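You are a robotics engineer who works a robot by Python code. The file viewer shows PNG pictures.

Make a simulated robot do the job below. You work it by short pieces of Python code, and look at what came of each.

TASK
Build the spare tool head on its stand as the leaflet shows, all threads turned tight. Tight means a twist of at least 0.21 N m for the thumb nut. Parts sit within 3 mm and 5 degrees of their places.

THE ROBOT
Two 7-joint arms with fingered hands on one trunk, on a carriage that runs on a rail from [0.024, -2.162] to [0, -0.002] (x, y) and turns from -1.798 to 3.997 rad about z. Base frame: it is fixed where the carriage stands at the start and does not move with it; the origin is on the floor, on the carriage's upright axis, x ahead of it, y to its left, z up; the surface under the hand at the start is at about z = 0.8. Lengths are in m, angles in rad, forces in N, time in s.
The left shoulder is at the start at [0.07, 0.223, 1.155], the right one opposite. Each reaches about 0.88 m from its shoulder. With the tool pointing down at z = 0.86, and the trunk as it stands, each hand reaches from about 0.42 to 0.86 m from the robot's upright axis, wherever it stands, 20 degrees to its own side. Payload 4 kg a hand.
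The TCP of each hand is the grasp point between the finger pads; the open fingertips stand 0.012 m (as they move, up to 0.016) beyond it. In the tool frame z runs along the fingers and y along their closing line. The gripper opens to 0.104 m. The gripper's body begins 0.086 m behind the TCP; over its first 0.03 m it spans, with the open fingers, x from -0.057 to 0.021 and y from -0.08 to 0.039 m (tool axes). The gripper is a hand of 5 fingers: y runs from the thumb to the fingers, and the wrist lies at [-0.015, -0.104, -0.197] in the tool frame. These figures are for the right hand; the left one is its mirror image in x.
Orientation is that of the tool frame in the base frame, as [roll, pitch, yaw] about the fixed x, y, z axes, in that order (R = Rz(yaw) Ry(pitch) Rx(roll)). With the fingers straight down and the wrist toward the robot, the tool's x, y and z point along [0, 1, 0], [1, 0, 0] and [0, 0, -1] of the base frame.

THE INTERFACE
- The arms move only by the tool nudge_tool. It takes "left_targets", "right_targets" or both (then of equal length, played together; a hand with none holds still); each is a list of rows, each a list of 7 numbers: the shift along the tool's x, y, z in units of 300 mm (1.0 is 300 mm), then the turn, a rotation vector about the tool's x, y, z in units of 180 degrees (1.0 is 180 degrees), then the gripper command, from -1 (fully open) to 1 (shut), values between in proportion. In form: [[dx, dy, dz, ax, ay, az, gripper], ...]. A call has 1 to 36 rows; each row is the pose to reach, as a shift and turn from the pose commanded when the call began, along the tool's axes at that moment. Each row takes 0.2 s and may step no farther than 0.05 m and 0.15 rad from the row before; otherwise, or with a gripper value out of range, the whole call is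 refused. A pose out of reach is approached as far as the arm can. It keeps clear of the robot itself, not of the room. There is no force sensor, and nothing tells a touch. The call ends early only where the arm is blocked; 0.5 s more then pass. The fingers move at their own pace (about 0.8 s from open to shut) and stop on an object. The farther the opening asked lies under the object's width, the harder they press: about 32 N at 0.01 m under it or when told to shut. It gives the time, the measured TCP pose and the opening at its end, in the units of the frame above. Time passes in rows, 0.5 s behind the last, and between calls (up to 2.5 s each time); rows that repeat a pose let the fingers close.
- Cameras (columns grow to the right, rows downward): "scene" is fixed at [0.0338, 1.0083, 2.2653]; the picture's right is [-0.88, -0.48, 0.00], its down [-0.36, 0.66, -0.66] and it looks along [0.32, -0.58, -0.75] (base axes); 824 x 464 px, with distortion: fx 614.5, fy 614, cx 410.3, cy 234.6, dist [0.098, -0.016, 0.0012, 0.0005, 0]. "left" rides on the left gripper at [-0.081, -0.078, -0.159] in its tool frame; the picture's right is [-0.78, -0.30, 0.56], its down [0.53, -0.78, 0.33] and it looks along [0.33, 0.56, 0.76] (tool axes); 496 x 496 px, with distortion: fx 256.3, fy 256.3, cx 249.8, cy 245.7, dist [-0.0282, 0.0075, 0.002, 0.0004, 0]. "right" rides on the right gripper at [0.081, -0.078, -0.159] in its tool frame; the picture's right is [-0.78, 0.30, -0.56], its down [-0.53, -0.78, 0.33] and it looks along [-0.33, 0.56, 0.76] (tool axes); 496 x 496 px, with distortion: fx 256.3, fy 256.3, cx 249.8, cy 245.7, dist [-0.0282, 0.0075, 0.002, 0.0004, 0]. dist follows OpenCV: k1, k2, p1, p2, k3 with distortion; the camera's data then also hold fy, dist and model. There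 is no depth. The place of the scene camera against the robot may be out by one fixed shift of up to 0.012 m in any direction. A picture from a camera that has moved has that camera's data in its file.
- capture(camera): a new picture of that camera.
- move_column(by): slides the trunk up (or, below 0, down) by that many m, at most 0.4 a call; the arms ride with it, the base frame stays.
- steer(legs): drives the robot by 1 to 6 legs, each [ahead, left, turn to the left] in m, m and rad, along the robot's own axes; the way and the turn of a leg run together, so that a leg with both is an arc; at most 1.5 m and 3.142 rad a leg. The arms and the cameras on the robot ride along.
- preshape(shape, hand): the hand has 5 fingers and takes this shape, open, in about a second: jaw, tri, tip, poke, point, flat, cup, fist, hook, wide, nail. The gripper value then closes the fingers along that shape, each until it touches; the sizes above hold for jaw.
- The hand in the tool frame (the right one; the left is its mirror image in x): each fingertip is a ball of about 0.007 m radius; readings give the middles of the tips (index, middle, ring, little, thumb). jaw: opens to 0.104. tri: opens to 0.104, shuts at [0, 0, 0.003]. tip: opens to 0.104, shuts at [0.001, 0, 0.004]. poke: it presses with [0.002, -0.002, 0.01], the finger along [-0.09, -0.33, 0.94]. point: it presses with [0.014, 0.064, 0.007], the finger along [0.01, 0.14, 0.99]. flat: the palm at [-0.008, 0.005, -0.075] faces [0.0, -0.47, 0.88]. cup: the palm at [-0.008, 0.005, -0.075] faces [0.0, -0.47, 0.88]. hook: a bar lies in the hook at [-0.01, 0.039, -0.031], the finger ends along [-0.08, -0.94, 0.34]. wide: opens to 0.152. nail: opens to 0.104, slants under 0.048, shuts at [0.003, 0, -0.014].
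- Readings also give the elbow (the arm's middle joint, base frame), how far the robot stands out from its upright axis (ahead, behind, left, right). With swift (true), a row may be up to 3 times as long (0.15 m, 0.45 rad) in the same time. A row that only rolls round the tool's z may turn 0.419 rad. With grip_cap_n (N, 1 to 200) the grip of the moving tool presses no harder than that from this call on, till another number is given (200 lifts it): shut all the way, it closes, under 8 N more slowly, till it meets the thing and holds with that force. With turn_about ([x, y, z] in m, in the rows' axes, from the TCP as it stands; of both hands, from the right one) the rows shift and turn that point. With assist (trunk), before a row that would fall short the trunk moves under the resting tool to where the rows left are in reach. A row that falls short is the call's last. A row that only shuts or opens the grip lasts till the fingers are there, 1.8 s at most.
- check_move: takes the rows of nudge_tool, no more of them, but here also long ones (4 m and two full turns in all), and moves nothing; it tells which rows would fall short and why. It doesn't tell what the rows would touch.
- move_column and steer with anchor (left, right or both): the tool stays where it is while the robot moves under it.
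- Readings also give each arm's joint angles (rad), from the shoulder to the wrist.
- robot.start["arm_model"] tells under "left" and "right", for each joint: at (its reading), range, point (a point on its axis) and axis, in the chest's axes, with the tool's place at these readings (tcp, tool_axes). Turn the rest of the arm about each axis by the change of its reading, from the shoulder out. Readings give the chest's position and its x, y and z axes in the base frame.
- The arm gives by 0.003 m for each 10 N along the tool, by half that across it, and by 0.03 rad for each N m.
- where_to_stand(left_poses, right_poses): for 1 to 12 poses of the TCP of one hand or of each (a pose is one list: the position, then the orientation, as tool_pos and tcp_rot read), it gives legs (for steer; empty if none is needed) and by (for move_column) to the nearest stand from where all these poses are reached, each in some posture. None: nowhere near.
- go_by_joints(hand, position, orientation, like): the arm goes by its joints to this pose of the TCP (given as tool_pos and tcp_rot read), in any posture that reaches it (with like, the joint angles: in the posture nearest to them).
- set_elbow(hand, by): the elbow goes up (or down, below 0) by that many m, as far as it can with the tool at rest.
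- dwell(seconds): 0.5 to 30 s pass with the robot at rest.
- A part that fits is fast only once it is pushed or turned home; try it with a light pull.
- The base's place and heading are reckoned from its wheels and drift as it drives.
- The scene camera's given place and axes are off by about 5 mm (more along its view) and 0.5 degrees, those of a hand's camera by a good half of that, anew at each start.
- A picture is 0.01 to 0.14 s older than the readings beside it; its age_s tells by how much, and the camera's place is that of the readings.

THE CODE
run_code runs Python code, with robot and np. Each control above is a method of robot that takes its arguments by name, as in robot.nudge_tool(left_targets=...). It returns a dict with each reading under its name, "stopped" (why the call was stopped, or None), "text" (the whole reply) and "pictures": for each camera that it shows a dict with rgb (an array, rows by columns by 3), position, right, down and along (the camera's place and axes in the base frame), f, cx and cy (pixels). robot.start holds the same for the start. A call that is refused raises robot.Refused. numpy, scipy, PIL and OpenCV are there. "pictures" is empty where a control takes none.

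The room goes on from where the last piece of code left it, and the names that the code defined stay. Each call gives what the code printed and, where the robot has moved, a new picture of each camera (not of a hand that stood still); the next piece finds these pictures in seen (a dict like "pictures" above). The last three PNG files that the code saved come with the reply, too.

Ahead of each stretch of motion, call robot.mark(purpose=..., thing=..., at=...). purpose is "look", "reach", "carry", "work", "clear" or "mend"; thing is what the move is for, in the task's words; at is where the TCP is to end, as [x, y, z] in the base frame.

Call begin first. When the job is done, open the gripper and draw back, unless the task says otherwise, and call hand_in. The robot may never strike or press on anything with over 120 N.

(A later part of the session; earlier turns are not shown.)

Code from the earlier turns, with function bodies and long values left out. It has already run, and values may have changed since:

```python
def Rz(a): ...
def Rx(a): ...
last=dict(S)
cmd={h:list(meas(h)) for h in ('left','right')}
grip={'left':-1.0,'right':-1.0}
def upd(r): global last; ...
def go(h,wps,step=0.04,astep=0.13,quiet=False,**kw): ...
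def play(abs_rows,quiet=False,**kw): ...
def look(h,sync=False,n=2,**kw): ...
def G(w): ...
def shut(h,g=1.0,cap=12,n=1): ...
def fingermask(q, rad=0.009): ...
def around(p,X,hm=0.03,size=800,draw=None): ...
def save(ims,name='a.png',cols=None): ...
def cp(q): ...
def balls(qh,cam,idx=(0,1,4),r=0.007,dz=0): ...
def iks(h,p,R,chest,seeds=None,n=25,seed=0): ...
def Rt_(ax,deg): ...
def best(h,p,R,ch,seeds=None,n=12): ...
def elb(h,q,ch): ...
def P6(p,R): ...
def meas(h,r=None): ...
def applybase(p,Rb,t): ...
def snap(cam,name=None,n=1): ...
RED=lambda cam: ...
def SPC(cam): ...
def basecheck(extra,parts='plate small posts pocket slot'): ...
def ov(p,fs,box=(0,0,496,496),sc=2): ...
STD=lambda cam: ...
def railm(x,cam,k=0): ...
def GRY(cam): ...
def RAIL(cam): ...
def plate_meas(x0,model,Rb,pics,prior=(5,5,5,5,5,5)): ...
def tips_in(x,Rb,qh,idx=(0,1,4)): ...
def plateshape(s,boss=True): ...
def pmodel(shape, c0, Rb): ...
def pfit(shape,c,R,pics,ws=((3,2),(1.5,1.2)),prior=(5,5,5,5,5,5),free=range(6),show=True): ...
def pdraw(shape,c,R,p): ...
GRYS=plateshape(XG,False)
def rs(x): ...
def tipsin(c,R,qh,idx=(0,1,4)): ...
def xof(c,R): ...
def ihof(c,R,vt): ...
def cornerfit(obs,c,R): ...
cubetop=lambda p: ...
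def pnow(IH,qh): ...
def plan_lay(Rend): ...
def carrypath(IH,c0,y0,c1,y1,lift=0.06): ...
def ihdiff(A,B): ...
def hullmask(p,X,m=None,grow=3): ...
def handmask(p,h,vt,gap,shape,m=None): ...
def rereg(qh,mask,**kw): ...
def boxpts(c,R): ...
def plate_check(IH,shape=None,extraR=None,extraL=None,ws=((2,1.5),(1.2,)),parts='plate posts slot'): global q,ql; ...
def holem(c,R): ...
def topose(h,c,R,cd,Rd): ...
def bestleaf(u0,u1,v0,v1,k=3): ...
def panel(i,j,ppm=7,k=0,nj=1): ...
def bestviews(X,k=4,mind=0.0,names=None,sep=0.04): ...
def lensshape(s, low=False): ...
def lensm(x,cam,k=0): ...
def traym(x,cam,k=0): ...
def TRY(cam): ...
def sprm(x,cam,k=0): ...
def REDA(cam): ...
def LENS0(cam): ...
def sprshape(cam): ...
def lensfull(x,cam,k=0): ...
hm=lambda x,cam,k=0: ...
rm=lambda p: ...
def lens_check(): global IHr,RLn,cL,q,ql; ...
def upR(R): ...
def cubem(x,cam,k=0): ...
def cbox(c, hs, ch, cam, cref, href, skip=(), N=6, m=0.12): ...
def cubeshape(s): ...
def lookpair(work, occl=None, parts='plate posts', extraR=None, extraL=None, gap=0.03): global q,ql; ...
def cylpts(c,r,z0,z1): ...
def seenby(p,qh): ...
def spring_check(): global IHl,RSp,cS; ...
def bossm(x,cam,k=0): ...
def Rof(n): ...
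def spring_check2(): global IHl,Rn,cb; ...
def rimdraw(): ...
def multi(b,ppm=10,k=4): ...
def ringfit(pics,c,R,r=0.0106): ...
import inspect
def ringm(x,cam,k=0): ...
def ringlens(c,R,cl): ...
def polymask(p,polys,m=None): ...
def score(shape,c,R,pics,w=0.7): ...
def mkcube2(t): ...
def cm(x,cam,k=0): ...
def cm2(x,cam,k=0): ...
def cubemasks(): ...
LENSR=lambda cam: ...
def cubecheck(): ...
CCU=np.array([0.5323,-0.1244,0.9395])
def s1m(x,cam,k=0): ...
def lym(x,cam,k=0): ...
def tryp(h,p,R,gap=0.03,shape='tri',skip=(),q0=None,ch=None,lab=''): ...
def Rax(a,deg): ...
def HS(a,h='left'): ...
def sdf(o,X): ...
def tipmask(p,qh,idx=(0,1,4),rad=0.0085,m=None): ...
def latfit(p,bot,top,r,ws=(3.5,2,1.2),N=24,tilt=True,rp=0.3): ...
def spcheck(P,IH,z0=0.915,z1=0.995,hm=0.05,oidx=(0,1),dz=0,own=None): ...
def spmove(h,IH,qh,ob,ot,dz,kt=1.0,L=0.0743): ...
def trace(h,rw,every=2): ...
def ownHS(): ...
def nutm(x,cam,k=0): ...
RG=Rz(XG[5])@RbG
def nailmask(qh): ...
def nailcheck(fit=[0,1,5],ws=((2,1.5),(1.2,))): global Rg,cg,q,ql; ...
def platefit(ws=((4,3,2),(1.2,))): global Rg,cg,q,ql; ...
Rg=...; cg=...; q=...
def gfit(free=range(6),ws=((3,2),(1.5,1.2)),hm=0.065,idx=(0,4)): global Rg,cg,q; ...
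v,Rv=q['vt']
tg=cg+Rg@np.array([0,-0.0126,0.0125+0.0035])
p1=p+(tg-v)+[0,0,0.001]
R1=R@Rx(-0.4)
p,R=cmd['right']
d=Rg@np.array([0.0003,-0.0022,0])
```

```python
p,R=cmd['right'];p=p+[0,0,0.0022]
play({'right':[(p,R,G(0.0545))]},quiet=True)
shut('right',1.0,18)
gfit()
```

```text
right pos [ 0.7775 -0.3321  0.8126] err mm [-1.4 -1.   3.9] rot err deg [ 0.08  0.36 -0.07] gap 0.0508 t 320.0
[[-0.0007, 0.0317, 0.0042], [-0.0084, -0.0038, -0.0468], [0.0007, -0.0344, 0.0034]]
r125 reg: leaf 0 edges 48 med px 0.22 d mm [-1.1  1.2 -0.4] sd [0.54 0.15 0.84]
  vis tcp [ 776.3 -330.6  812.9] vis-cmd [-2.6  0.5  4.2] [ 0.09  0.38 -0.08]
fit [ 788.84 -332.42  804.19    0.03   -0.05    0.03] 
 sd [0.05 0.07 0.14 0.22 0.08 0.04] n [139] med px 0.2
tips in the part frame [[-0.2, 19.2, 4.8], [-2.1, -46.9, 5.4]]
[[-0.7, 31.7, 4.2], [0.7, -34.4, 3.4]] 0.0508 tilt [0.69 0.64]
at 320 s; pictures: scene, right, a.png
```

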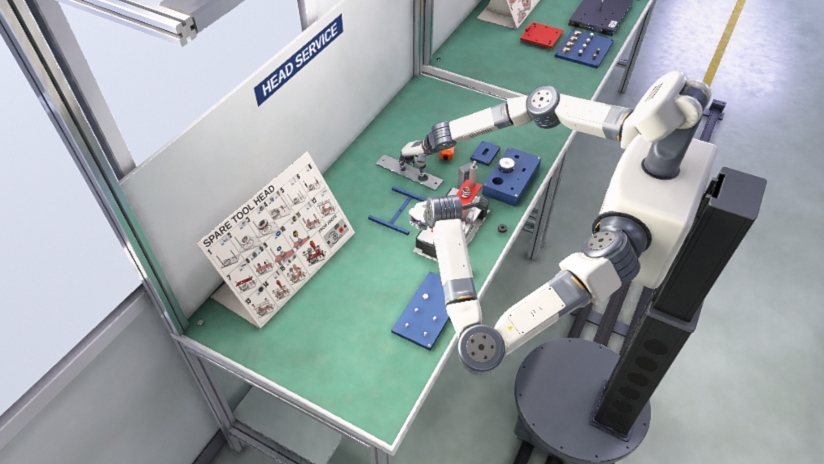

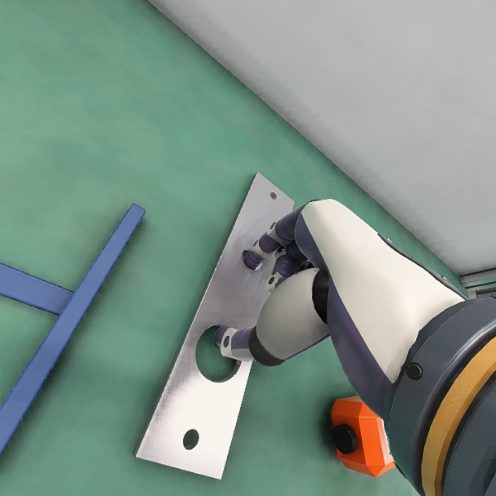

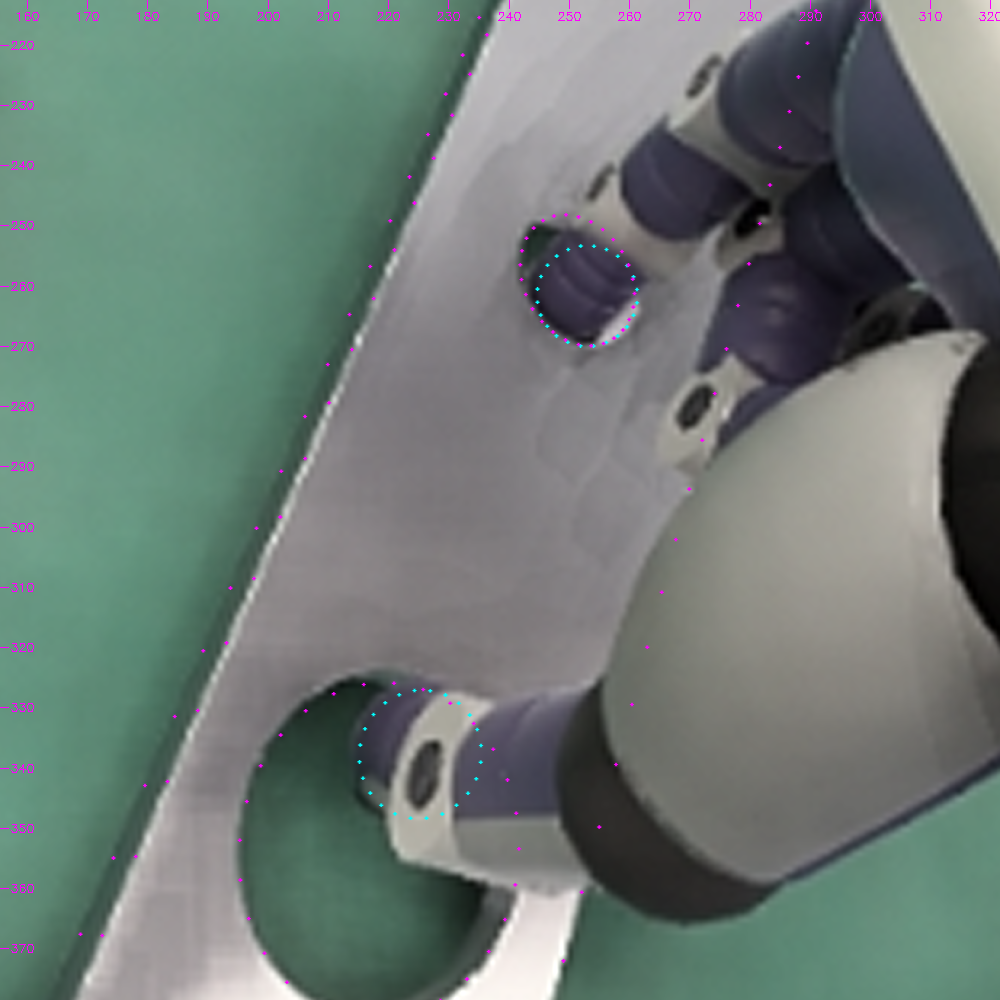

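```python
p,R=cmd['right']
robot.mark(purpose='carry',thing='grey top plate',at=(p+[0,0,0.008]).tolist())
r=go('right',[(p+[0,0,0.003],R,1,0.001),(p+[0,0,0.008],R,1,0.0017)])
cg=cg+[0,0,0.003];gfit(ws=((4,3,2),(1.5,1.2)));print(cg)
ql=look('left',parts='plate posts',extra=[REDA,RAIL])
b=cp(ql);b['mask']=hullmask(ql,cylpts(CCU,0.027,0.9,0.982),handmask(ql,'right',q['vt'],0.05,'tip'))
c_,R_=pfit(GRYS,np.r_[cg[:2],0.808],Rg,[b],free=[0,2,4],ws=((2,1.5),(1.2,)))
save([around(ql,cg,0.14,1000,draw=[pdraw(GRYS,np.r_[cg[:2],0.8058],upR(Rg),ql)])],'b.png')
```

```text
right pos [ 0.778  -0.3342  0.8171] err mm [-0.9 -3.1  0.4] rot err deg [-0.06 -0.03 -0.19] gap 0.0356 t 321.4
r126 reg: leaf 0 edges 47 med px 0.16 d mm [ 0.2  1.3 -0.1] sd [0.55 0.16 0.87]
  vis tcp [ 777.8 -331.8  816.5] vis-cmd [-1.1 -0.8 -0.1] [ 0.03 -0.09 -0.17]
fit [ 790.62 -332.61  803.09   -0.05   -0.1     0.05] 
 sd [0.05 0.07 0.14 0.22 0.08 0.04] n [146] med px 0.18
tips in the part frame [[-0.8, 10.7, 11.7], [-0.5, -37.8, 11.5]]
[[0.8, 23.4, 2.2], [1.0, -25.1, 1.8]] 0.0356 tilt [0.65 0.63]
[ 0.7906 -0.3326  0.8031]
l121 reg: leaf 1 edges 355 med px 0.24 d mm [ 0.4  0.8 -0.3] sd [0.18 0.2  0.3 ]
  vis tcp [ 504.4   57.2 1035. ] vis-cmd [ 1.4  1.2 -1. ] [-0.08  0.05  0.12]
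fit [ 791.33 -332.61  805.33    0.      0.      0.  ] 
 sd [0.16 0.   0.11 0.   0.07 0.  ] n [149] med px 0.15
at 321 s; pictures: scene, right, a.png, b.png
```

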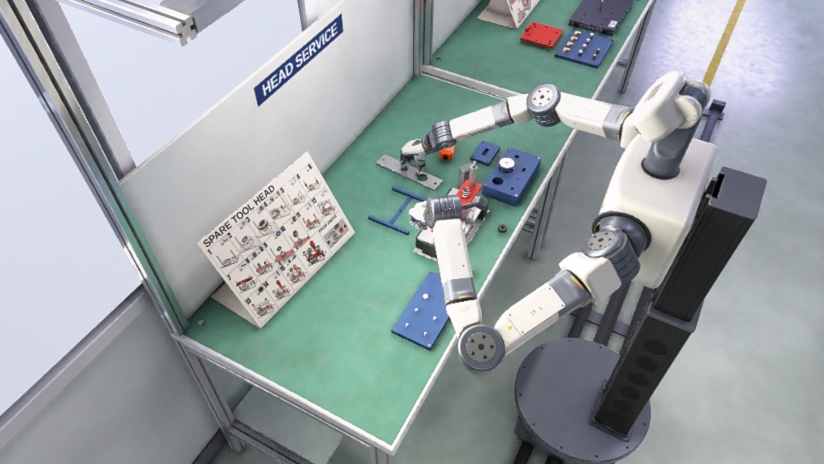

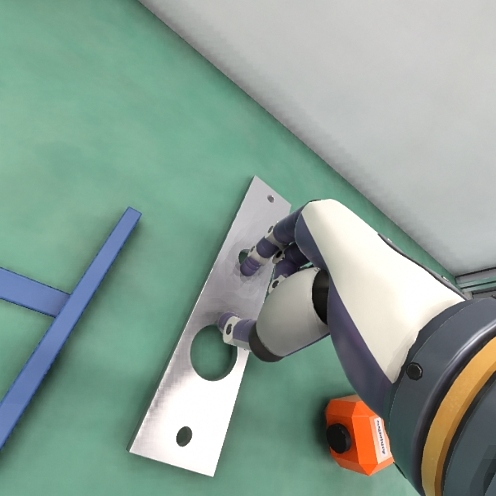

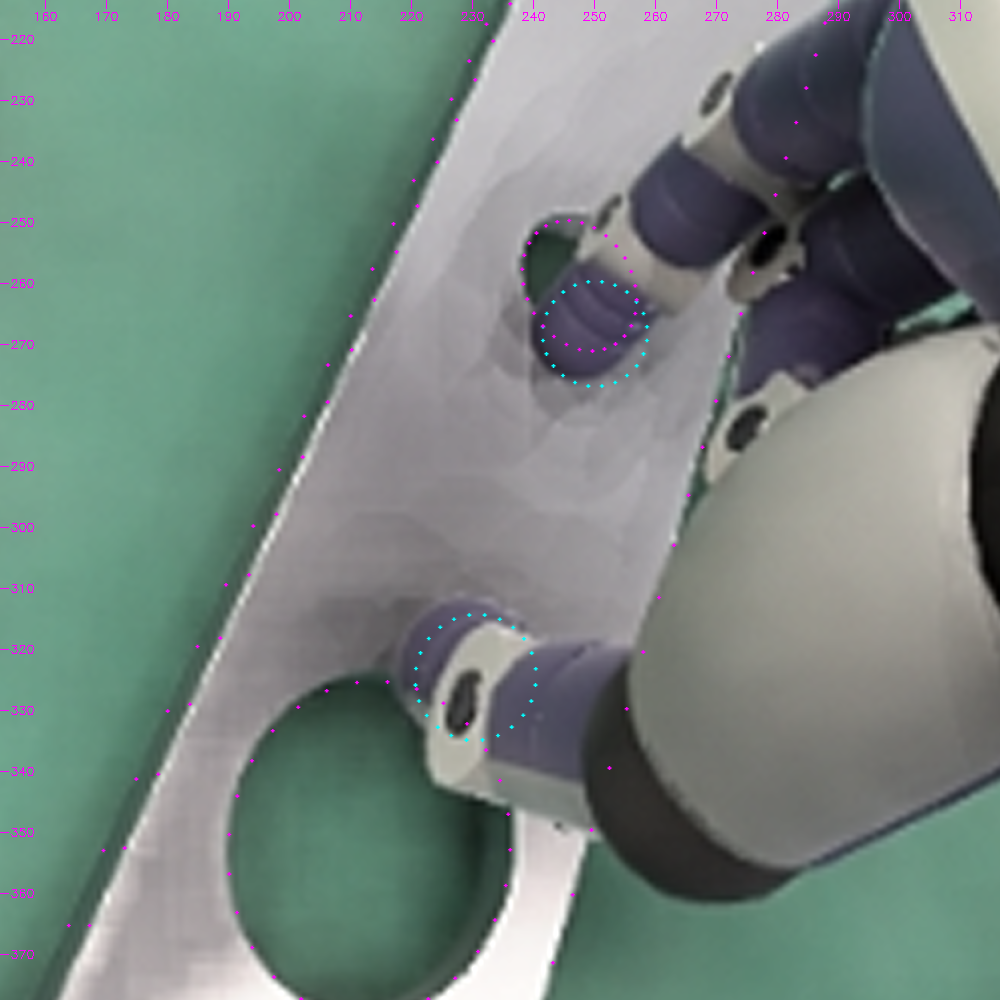

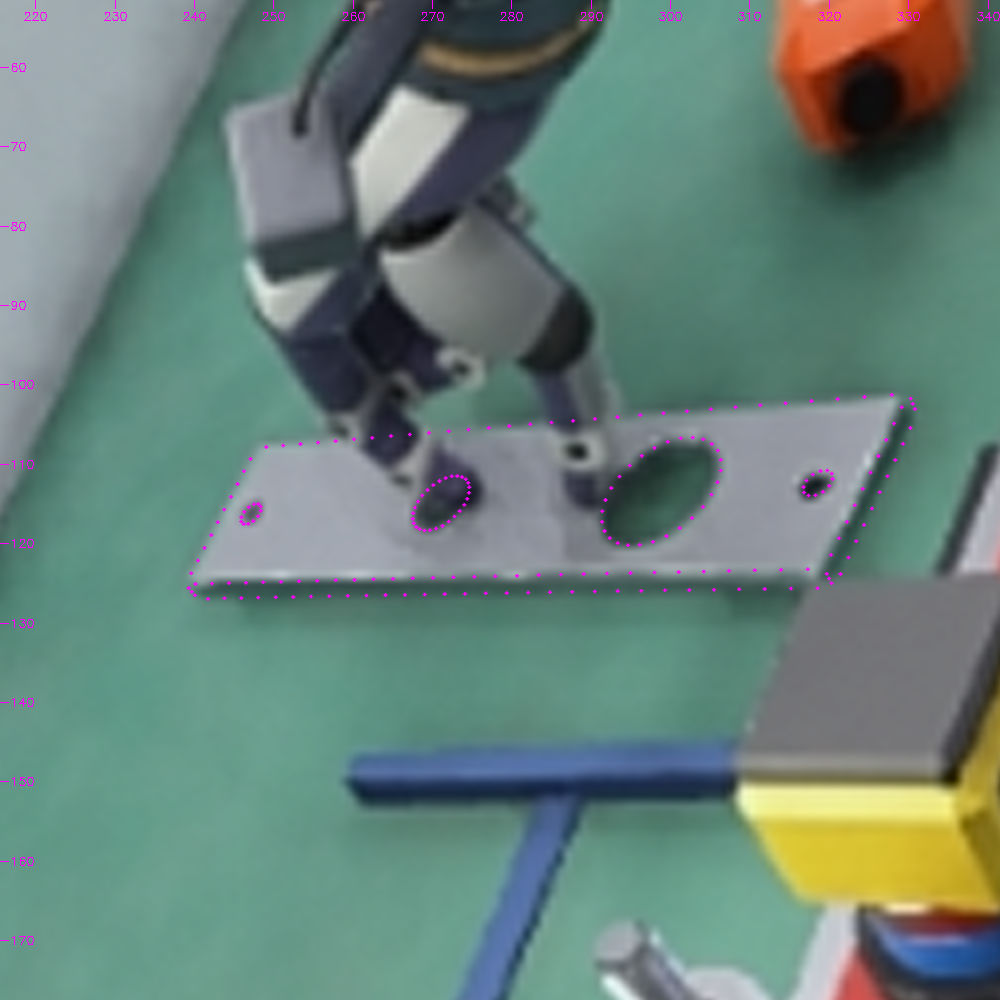

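```python
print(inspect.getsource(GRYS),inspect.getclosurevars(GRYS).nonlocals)
p,R=cmd['right'];R=R@Rx(1.2)
robot.mark(purpose='mend',thing='grey top plate',at=(p+[0,0,-0.01]).tolist())
r=go('right',[(p+[0,0,0.006],R,G(0.05))],quiet=True)
r=upd(robot.preshape(shape='nail',hand='right'));grip['right']=-1
p,R=cmd['right']
r=play({'right':[(p,R,G(0.07)),(p-[0,0,0.006],R,G(0.056)),(p-[0,0,0.012],R,G(0.056))]})
gfit()
```

```text
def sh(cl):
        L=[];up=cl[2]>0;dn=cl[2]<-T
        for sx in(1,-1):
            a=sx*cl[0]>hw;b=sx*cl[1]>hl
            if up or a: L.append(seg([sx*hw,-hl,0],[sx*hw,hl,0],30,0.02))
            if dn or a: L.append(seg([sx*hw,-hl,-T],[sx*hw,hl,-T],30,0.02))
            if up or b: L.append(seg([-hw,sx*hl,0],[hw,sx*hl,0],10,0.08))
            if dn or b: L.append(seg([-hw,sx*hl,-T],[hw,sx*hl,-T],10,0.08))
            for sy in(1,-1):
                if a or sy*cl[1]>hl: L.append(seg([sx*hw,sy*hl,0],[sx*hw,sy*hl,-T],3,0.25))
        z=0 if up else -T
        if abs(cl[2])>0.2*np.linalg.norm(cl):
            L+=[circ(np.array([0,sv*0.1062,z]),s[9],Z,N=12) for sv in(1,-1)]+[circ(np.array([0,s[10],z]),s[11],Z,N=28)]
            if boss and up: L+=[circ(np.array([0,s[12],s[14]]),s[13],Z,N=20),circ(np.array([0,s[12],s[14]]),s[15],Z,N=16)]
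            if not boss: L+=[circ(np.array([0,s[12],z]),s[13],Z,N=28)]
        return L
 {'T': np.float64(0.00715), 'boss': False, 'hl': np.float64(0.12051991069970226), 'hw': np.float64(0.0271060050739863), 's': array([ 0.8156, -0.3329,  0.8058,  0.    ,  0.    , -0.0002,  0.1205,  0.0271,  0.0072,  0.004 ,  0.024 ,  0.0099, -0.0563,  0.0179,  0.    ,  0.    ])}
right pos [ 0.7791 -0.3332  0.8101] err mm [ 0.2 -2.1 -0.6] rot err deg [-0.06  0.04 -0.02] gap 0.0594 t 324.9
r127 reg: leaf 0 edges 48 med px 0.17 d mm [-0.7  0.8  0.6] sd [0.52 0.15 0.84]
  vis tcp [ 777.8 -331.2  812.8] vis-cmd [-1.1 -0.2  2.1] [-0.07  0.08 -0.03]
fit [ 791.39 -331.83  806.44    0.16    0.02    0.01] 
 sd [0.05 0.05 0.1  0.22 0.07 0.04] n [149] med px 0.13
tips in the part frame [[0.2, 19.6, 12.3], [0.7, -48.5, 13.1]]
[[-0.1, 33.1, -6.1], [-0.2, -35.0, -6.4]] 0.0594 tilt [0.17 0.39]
at 325 s; pictures: scene, right, a.png
```

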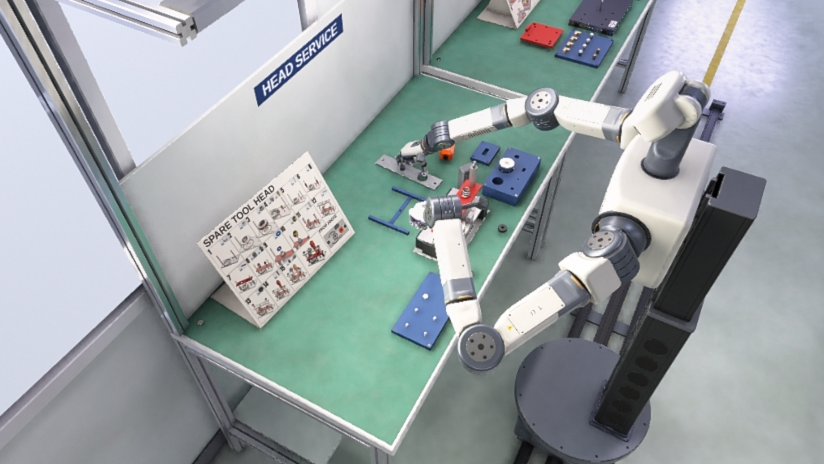

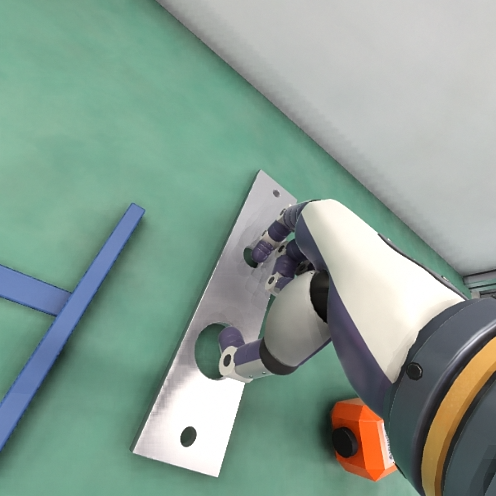

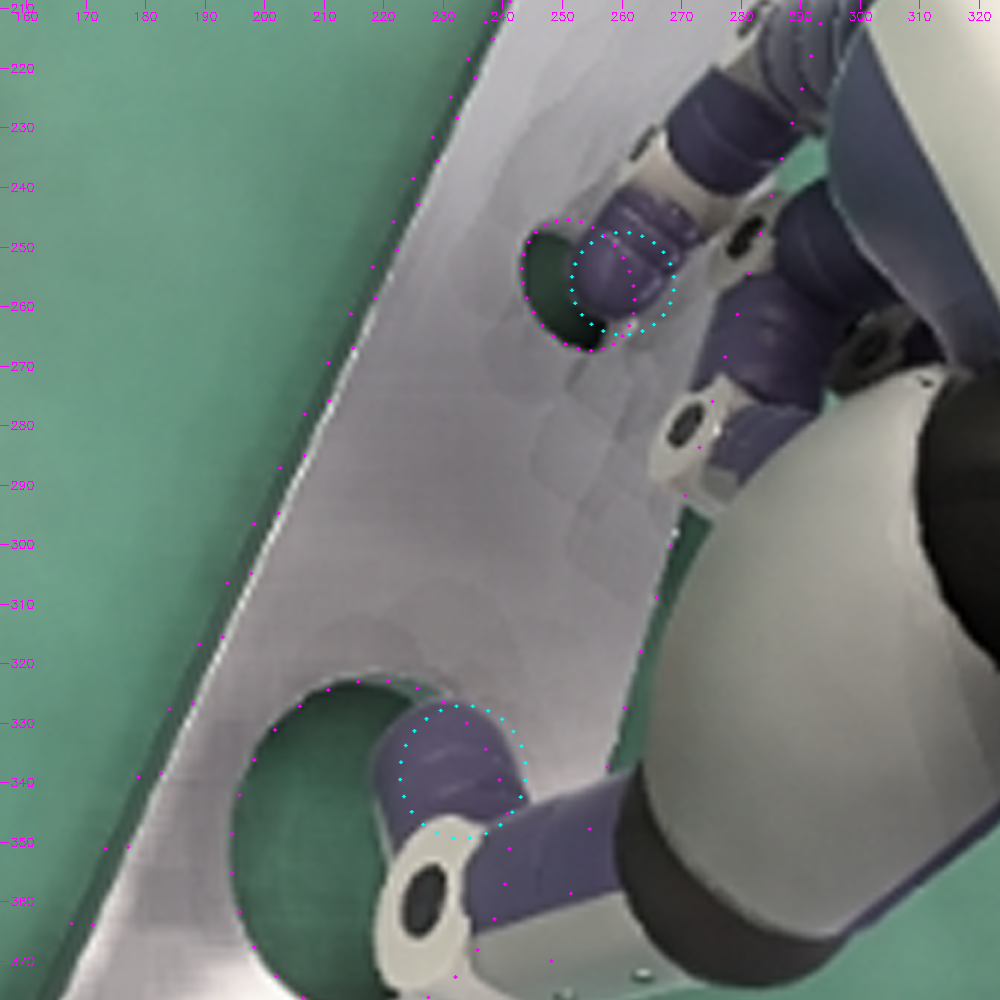

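```python
r=robot.capture(camera='right');print([k for k in r if k!='pictures']);print(r.get('right_fingertips'),r.get('right_finger_gap'))
```

```text
['stopped', 'text', 'taken']
None None
at 325 s; pictures: none, as the robot has not moved
```

```python
p,R=cmd['right'];d=Rg@np.array([-0.0004,0.002,0])*[1,1,0]
r=go('right',[(p+d-[0,0,0.002],R,G(0.056),0.004),(p+d-[0,0,0.0105],R,G(0.056),0.002)])
gfit()
```

```text
right pos [ 0.7797 -0.3337  0.8008] err mm [-1.2 -2.9  0.6] rot err deg [-0.17  0.1  -0.02] gap 0.0551 t 326.4
r128 reg: leaf 0 edges 46 med px 0.18 d mm [-0.   1.1 -0. ] sd [0.53 0.14 0.82]
  vis tcp [ 780.3 -331.4  801.1] vis-cmd [-0.7 -0.6  0.9] [-0.1   0.16  0.01]
fit [ 792.54 -331.75  804.58   -0.04   -0.     -0.01] 
 sd [0.04 0.05 0.09 0.21 0.06 0.04] n [141] med px 0.12
tips in the part frame [[0.3, 23.3, 3.8], [0.0, -48.6, 5.2]]
[[0.0, 35.5, -7.5], [0.6, -36.4, -8.3]] 0.0551 tilt [0.39 0.35]
at 326 s; pictures: scene, right, a.png
```

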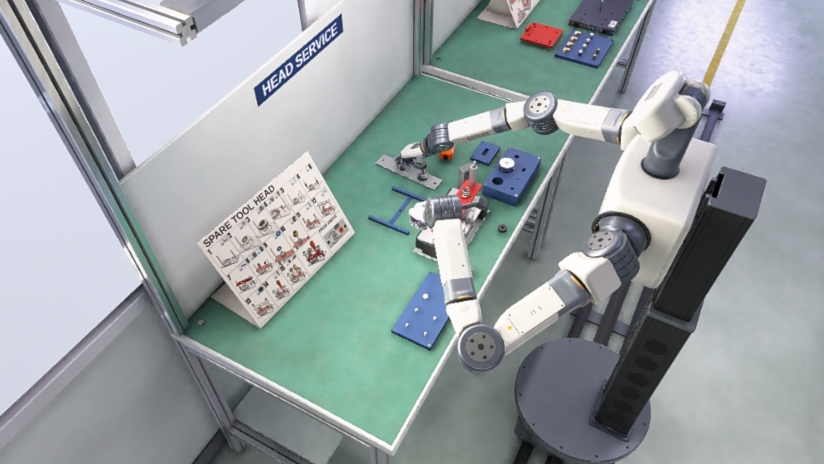

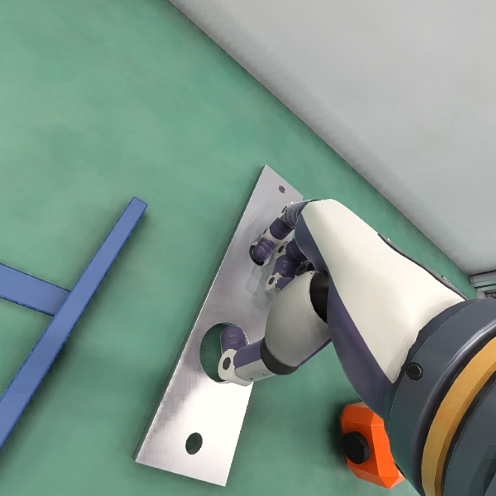

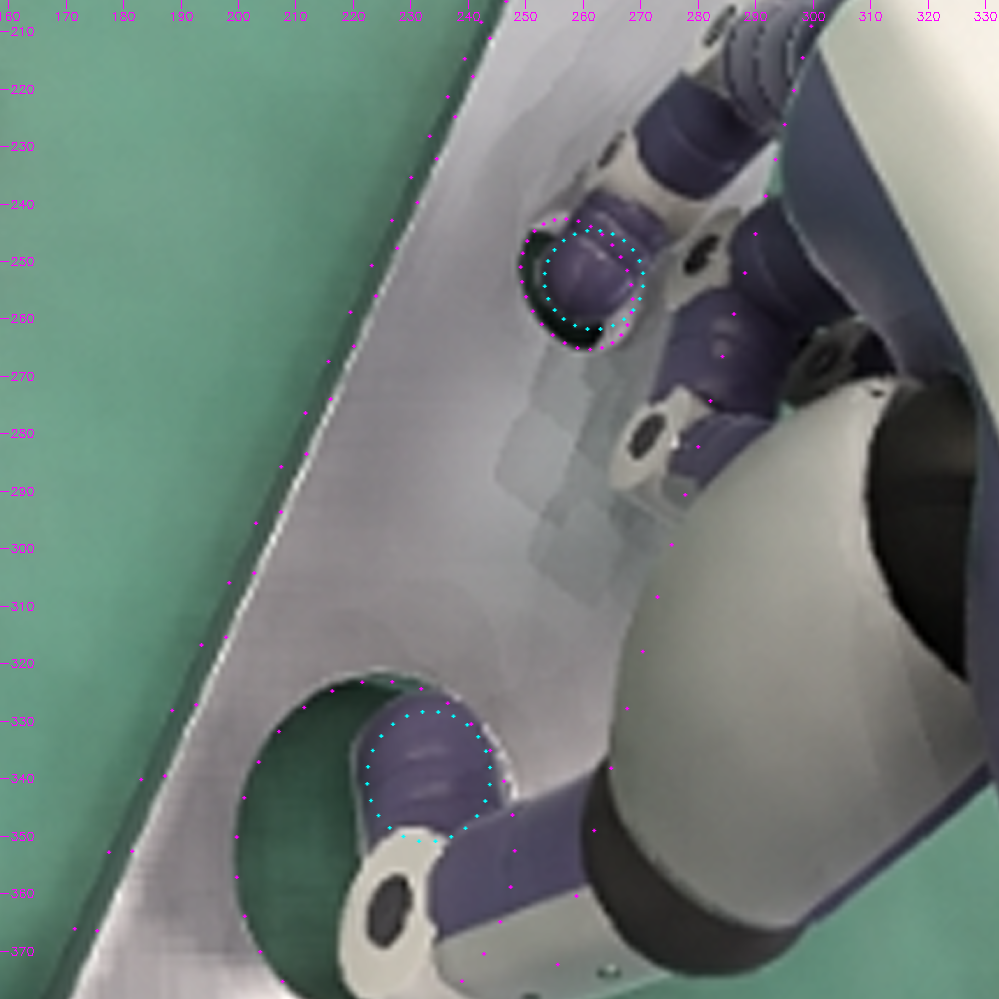

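```python
p,R=cmd['right'];R1=R@Rx(-0.7)
r=play({'right':[(p-[0,0,0.0025],R1,G(0.056)),(p-[0,0,0.0055],R1,G(0.052)),(p-[0,0,0.008],R1,G(0.048))]},grip_cap_n=16)
print(np.array(last['right_fingertips'])[[0,4]]*1e3)
shut('right',1.0,16)
gfit()
```

```text
right pos [ 0.7801 -0.3333  0.796 ] err mm [-0.8 -2.5  3.8] rot err deg [-0.17  0.05  0.04] gap 0.0517 t 327.5
[[  1.2  28.5 -11.1]
 [  0.1 -32.8 -11.9]]
right pos [ 0.7802 -0.3333  0.7959] err mm [-0.7 -2.5  3.7] rot err deg [-0.18 -0.13  0.04] gap 0.0514 t 328.2
[[0.0012, 0.0285, -0.0111], [-0.0091, -0.0022, -0.0585], [0.0001, -0.0328, -0.0119]]
r129 reg: leaf 0 edges 45 med px 0.23 d mm [-0.9  1.6 -0.1] sd [0.56 0.14 0.83]
  vis tcp [ 779.3 -331.8  796.6] vis-cmd [-1.7 -1.1  4.4] [-0.27  0.02 -0.26]
fit [ 791.78 -332.2   804.59   -0.06   -0.06    0.03] 
 sd [0.05 0.07 0.12 0.2  0.07 0.04] n [132] med px 0.14
tips in the part frame [[-0.9, 15.9, 3.4], [0.3, -45.4, 3.8]]
[[1.2, 28.5, -11.1], [0.1, -32.8, -11.9]] 0.0514 tilt [0.37 0.3 ]
at 328 s; pictures: scene, right, a.png
```

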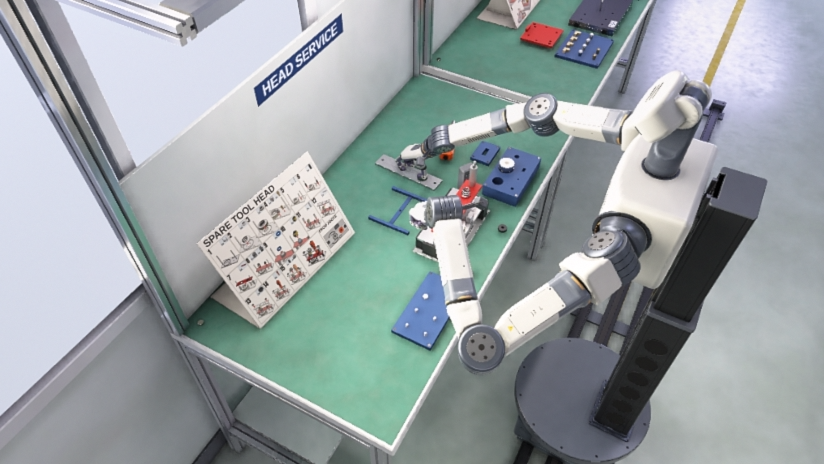

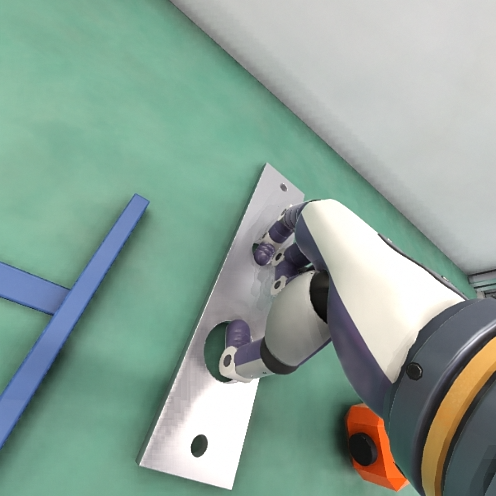

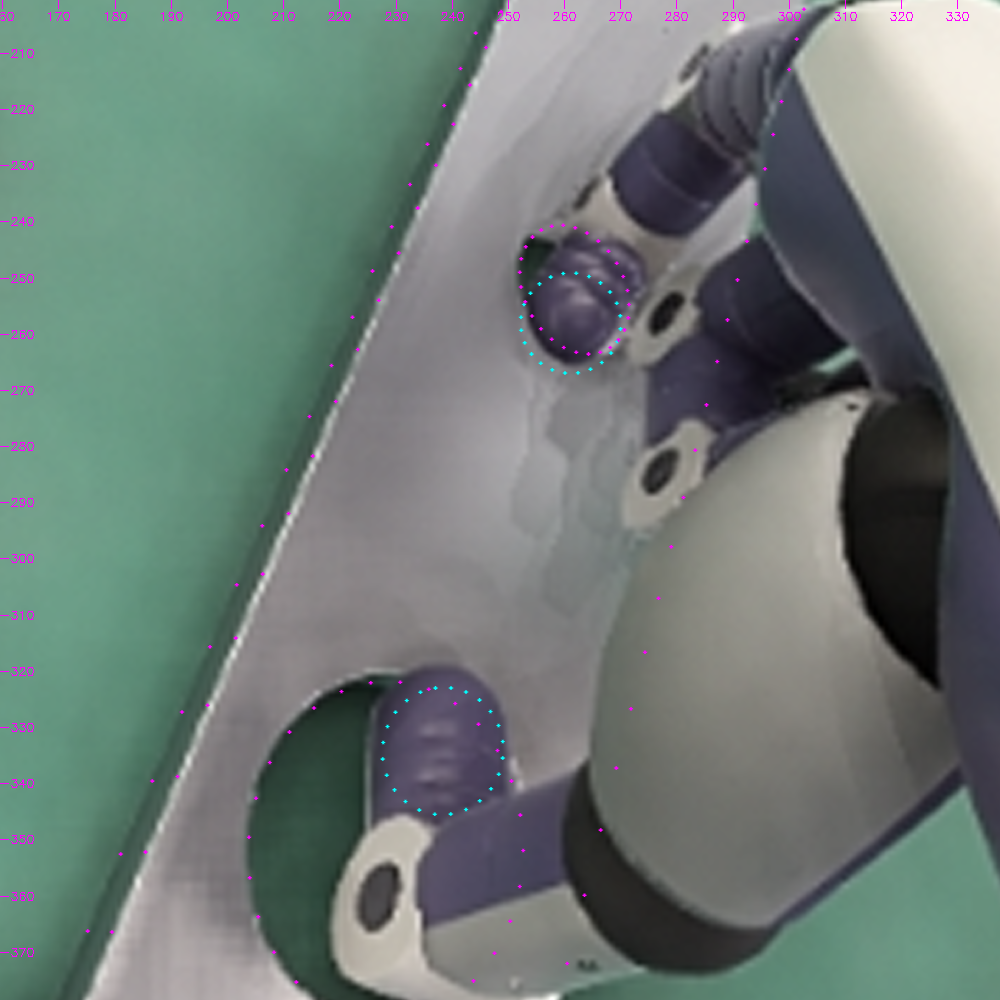

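```python
p,R=cmd['right']
robot.mark(purpose='carry',thing='grey top plate',at=(p+[0,0,0.0095]).tolist())
r=go('right',[(p+[0,0,0.0095],R,1,0.0016)])
cg=cg+[0,0,0.004];gfit(ws=((4,3,2),(1.5,1.2)));print(cg)
ql=look('left',parts='plate posts',extra=[REDA,RAIL])
b=cp(ql);b['mask']=hullmask(ql,cylpts(CCU,0.027,0.9,0.982),handmask(ql,'right',q['vt'],0.05,'tip'))
c_,R_=pfit(GRYS,np.r_[cg[:2],0.809],Rg,[b],free=[0,2,4],ws=((3,2,1.5),(1.2,)));print(c_,np.degrees(R_[2,:2]))
save([around(ql,cg,0.14,1000,draw=[pdraw(GRYS,np.array([0.7915,-0.3326,0.805]),upR(Rg),ql)])],'b.png')
```

```text
right pos [ 0.7795 -0.3322  0.8021] err mm [-1.4 -1.4  0.4] rot err deg [-0.22  0.11 -0.02] gap 0.0527 t 329.7
r130 reg: leaf 0 edges 46 med px 0.27 d mm [-1.5  2.  -0.5] sd [0.56 0.14 0.85]
  vis tcp [ 779.6 -331.2  801. ] vis-cmd [-1.3 -0.4 -0.7] [-0.23  0.13  0.01]
fit [ 791.52 -335.04  801.05    0.03   -0.14    0.04] 
 sd [0.08 0.09 0.17 0.28 0.1  0.06] n [100] med px 0.24
tips in the part frame [[-4.4, 16.7, 10.7], [-4.4, -42.7, 13.1]]
[[1.2, 28.5, -11.1], [0.8, -30.9, -11.9]] 0.0527 tilt [-0.56  2.16]
[ 0.7915 -0.335   0.8011]
l122 reg: leaf 1 edges 372 med px 0.24 d mm [ 2.1 -0.9 -0.1] sd [0.18 0.2  0.29]
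  vis tcp [ 505.3   57.1 1034.2] vis-cmd [ 2.3  1.1 -1.8] [-0.12  0.03  0.12]
fit [ 796.97 -335.04  801.86    0.     -0.01    0.  ] 
 sd [0.19 0.   0.13 0.   0.08 0.  ] n [129] med px 0.2
[ 0.797  -0.335   0.8019] [-0.4875  0.6997]
at 330 s; pictures: scene, right, a.png, b.png
```

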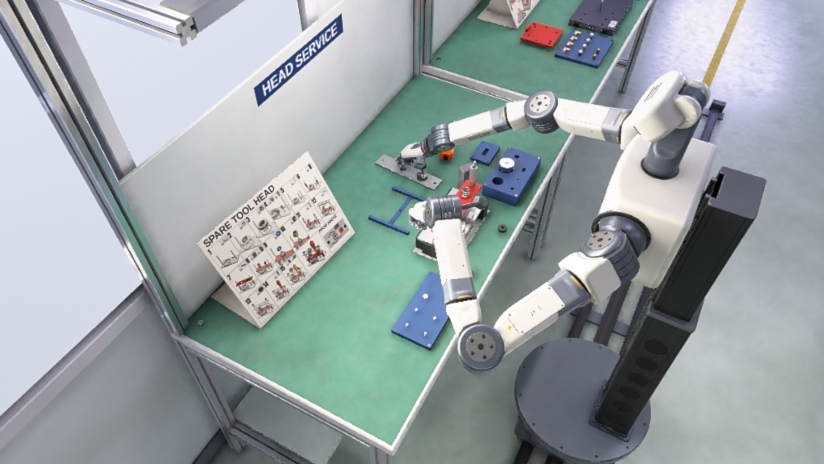

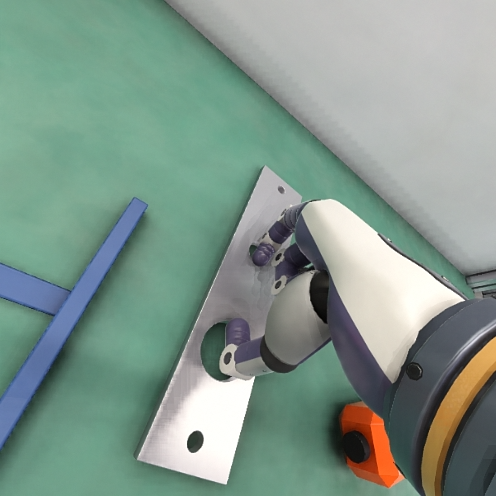

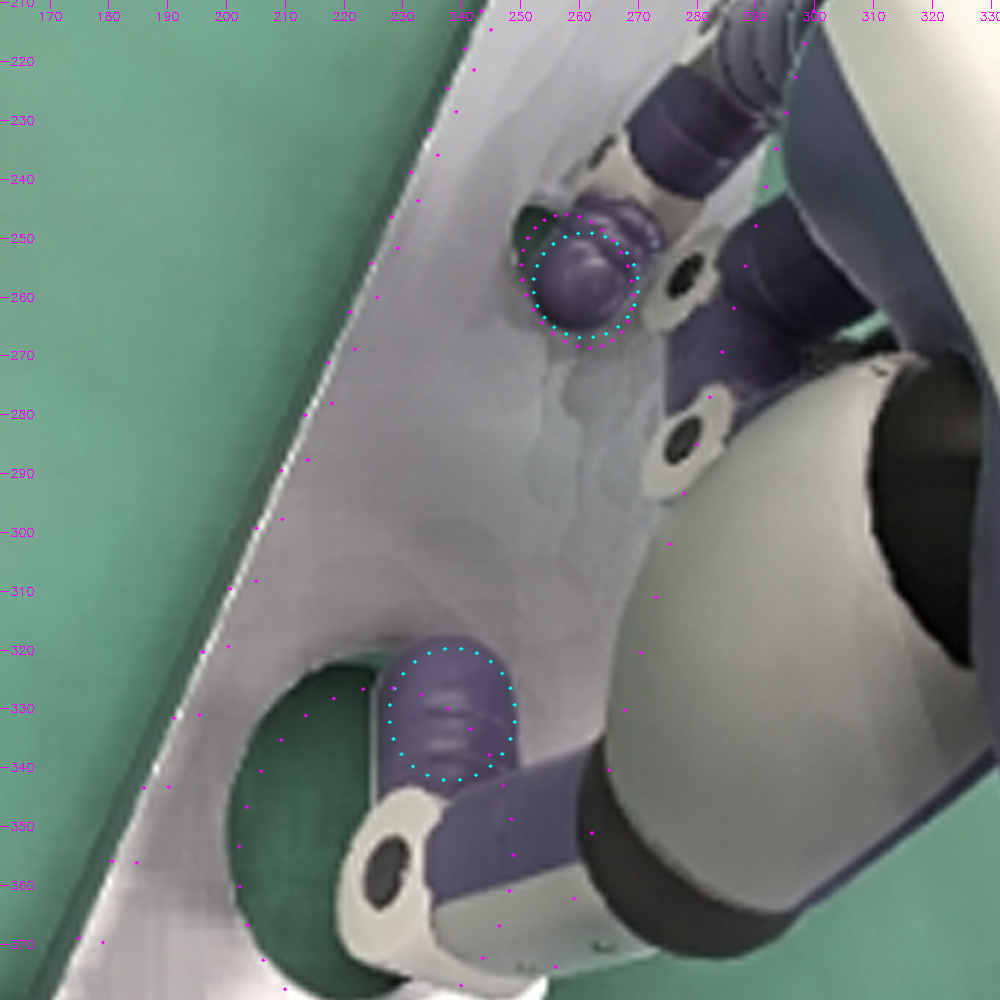

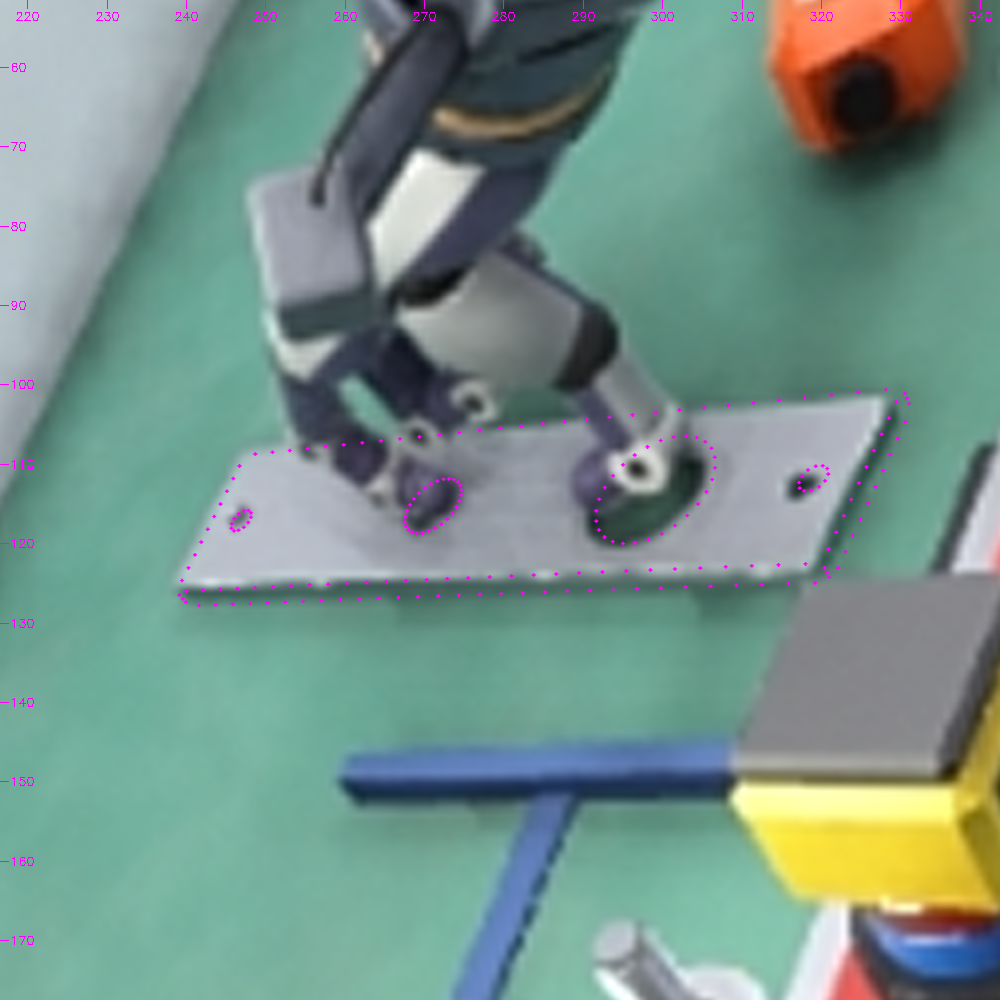

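```python
p,R=cmd['right'];P=lambda z:np.r_[p[:2],z]
robot.mark(purpose='mend',thing='grey top plate',at=P(0.794).tolist())
r=play({'right':[(P(0.803),R,G(0.057)),(P(0.801),R,G(0.057)),(P(0.799),R,G(0.057))]},grip_cap_n=40)
cg=np.array([0.7918,-0.3322,0.8046]);Rg=upR(Rg);gfit()
```

```text
right pos [ 0.7804 -0.3305  0.8013] err mm [-0.5  0.3  2.3] rot err deg [-0.17  0.05 -0.02] gap 0.0558 t 330.7
r131 reg: leaf 0 edges 45 med px 0.21 d mm [-0.2  2.2  0.5] sd [0.54 0.15 0.81]
  vis tcp [ 780.3 -330.5  800. ] vis-cmd [-0.7  0.2  1. ] [-0.17  0.03  0.12]
fit [ 792.93 -332.2   802.35   -0.26    0.21   -0.22] 
 sd [0.06 0.08 0.14 0.23 0.08 0.05] n [125] med px 0.23
tips in the part frame [[-2.0, 17.7, 5.9], [0.3, -45.8, 5.7]]
[[1.0, 30.4, -8.2], [-1.2, -33.1, -7.7]] 0.0558 tilt [-0.07  0.94]
at 331 s; pictures: scene, right, a.png
```

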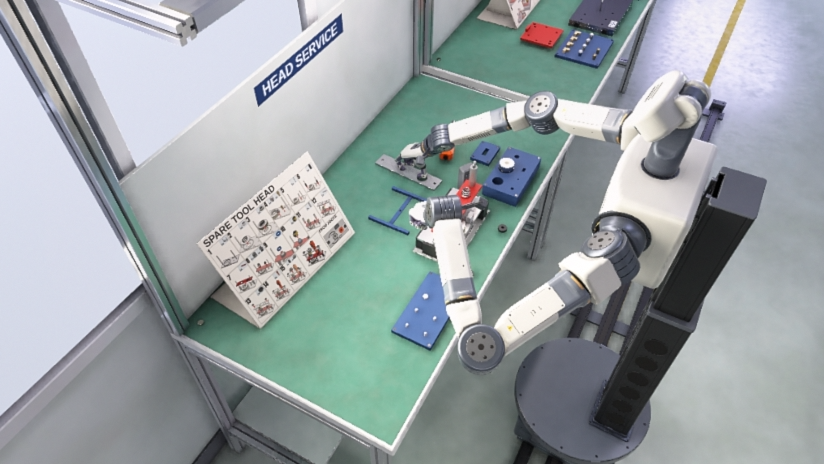

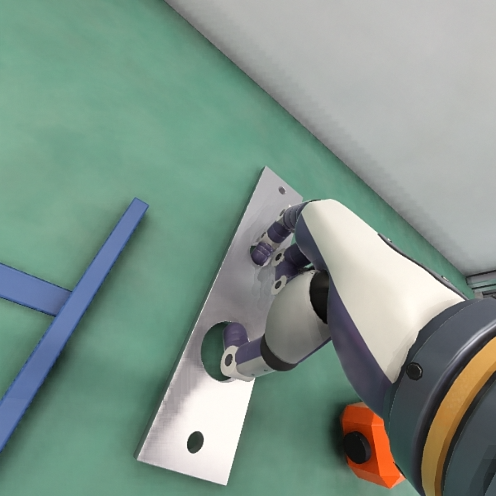

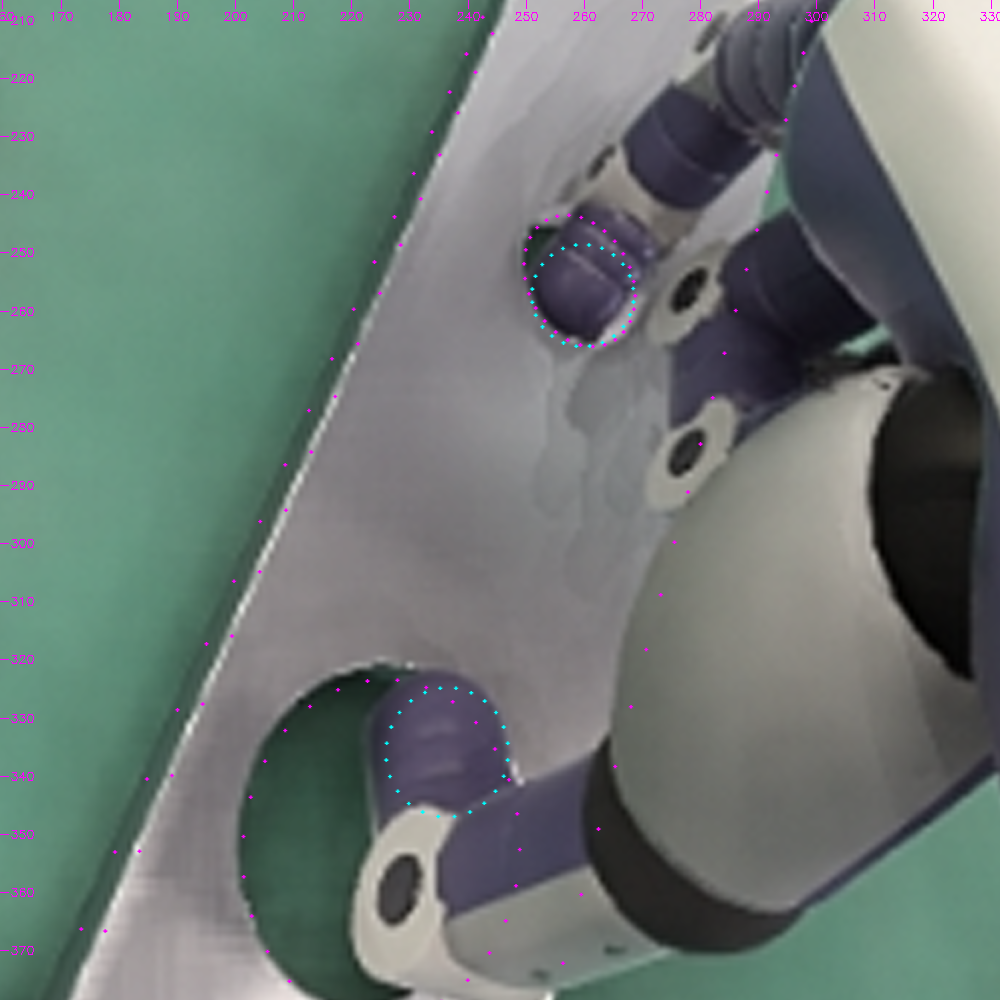

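```python
p,R=cmd['right']
r=play({'right':[(P(0.7965),R,G(0.050)),(P(0.7945),R,G(0.042)),(P(0.794),R,G(0.036))]},grip_cap_n=40)
print(np.array(last['right_fingertips'])[[0,4]]*1e3)
shut('right',1.0,40)
cg=np.array([0.7925,-0.3318,0.8046]);Rg=Rz(0.1)@RG;gfit(ws=((2,1.5),(1.2,)))
```

```text
right pos [ 0.7804 -0.3322  0.7981] err mm [-0.5 -1.4  4.1] rot err deg [-0.11  0.04 -0.07] gap 0.0538 t 332.1
[[  2.2  28.9  -9. ]
 [ -0.1 -30.4 -11.7]]
right pos [ 0.7809 -0.3328  0.7983] err mm [-0.  -2.   4.3] rot err deg [-0.34 -0.    0.1 ] gap 0.0537 t 332.5
[[-0.0001, 0.0292, -0.0093], [-0.0085, -0.0018, -0.0585], [-0.0006, -0.03, -0.0111]]
r132 reg: leaf 0 edges 46 med px 0.22 d mm [-0.   1.8  0.3] sd [0.52 0.14 0.77]
  vis tcp [ 780.3 -330.   799.1] vis-cmd [-0.6  0.7  5.1] [-0.26  0.06  0.27]
fit [ 793.69 -330.73  804.83    0.05    0.03   -0.04] 
 sd [0.05 0.07 0.13 0.21 0.07 0.04] n [133] med px 0.15
tips in the part frame [[0.2, 15.7, 3.8], [0.3, -43.5, 5.3]]
[[-0.1, 29.2, -9.3], [-0.6, -30.0, -11.1]] 0.0537 tilt [0.42 0.42]
at 333 s; pictures: scene, a.png
```

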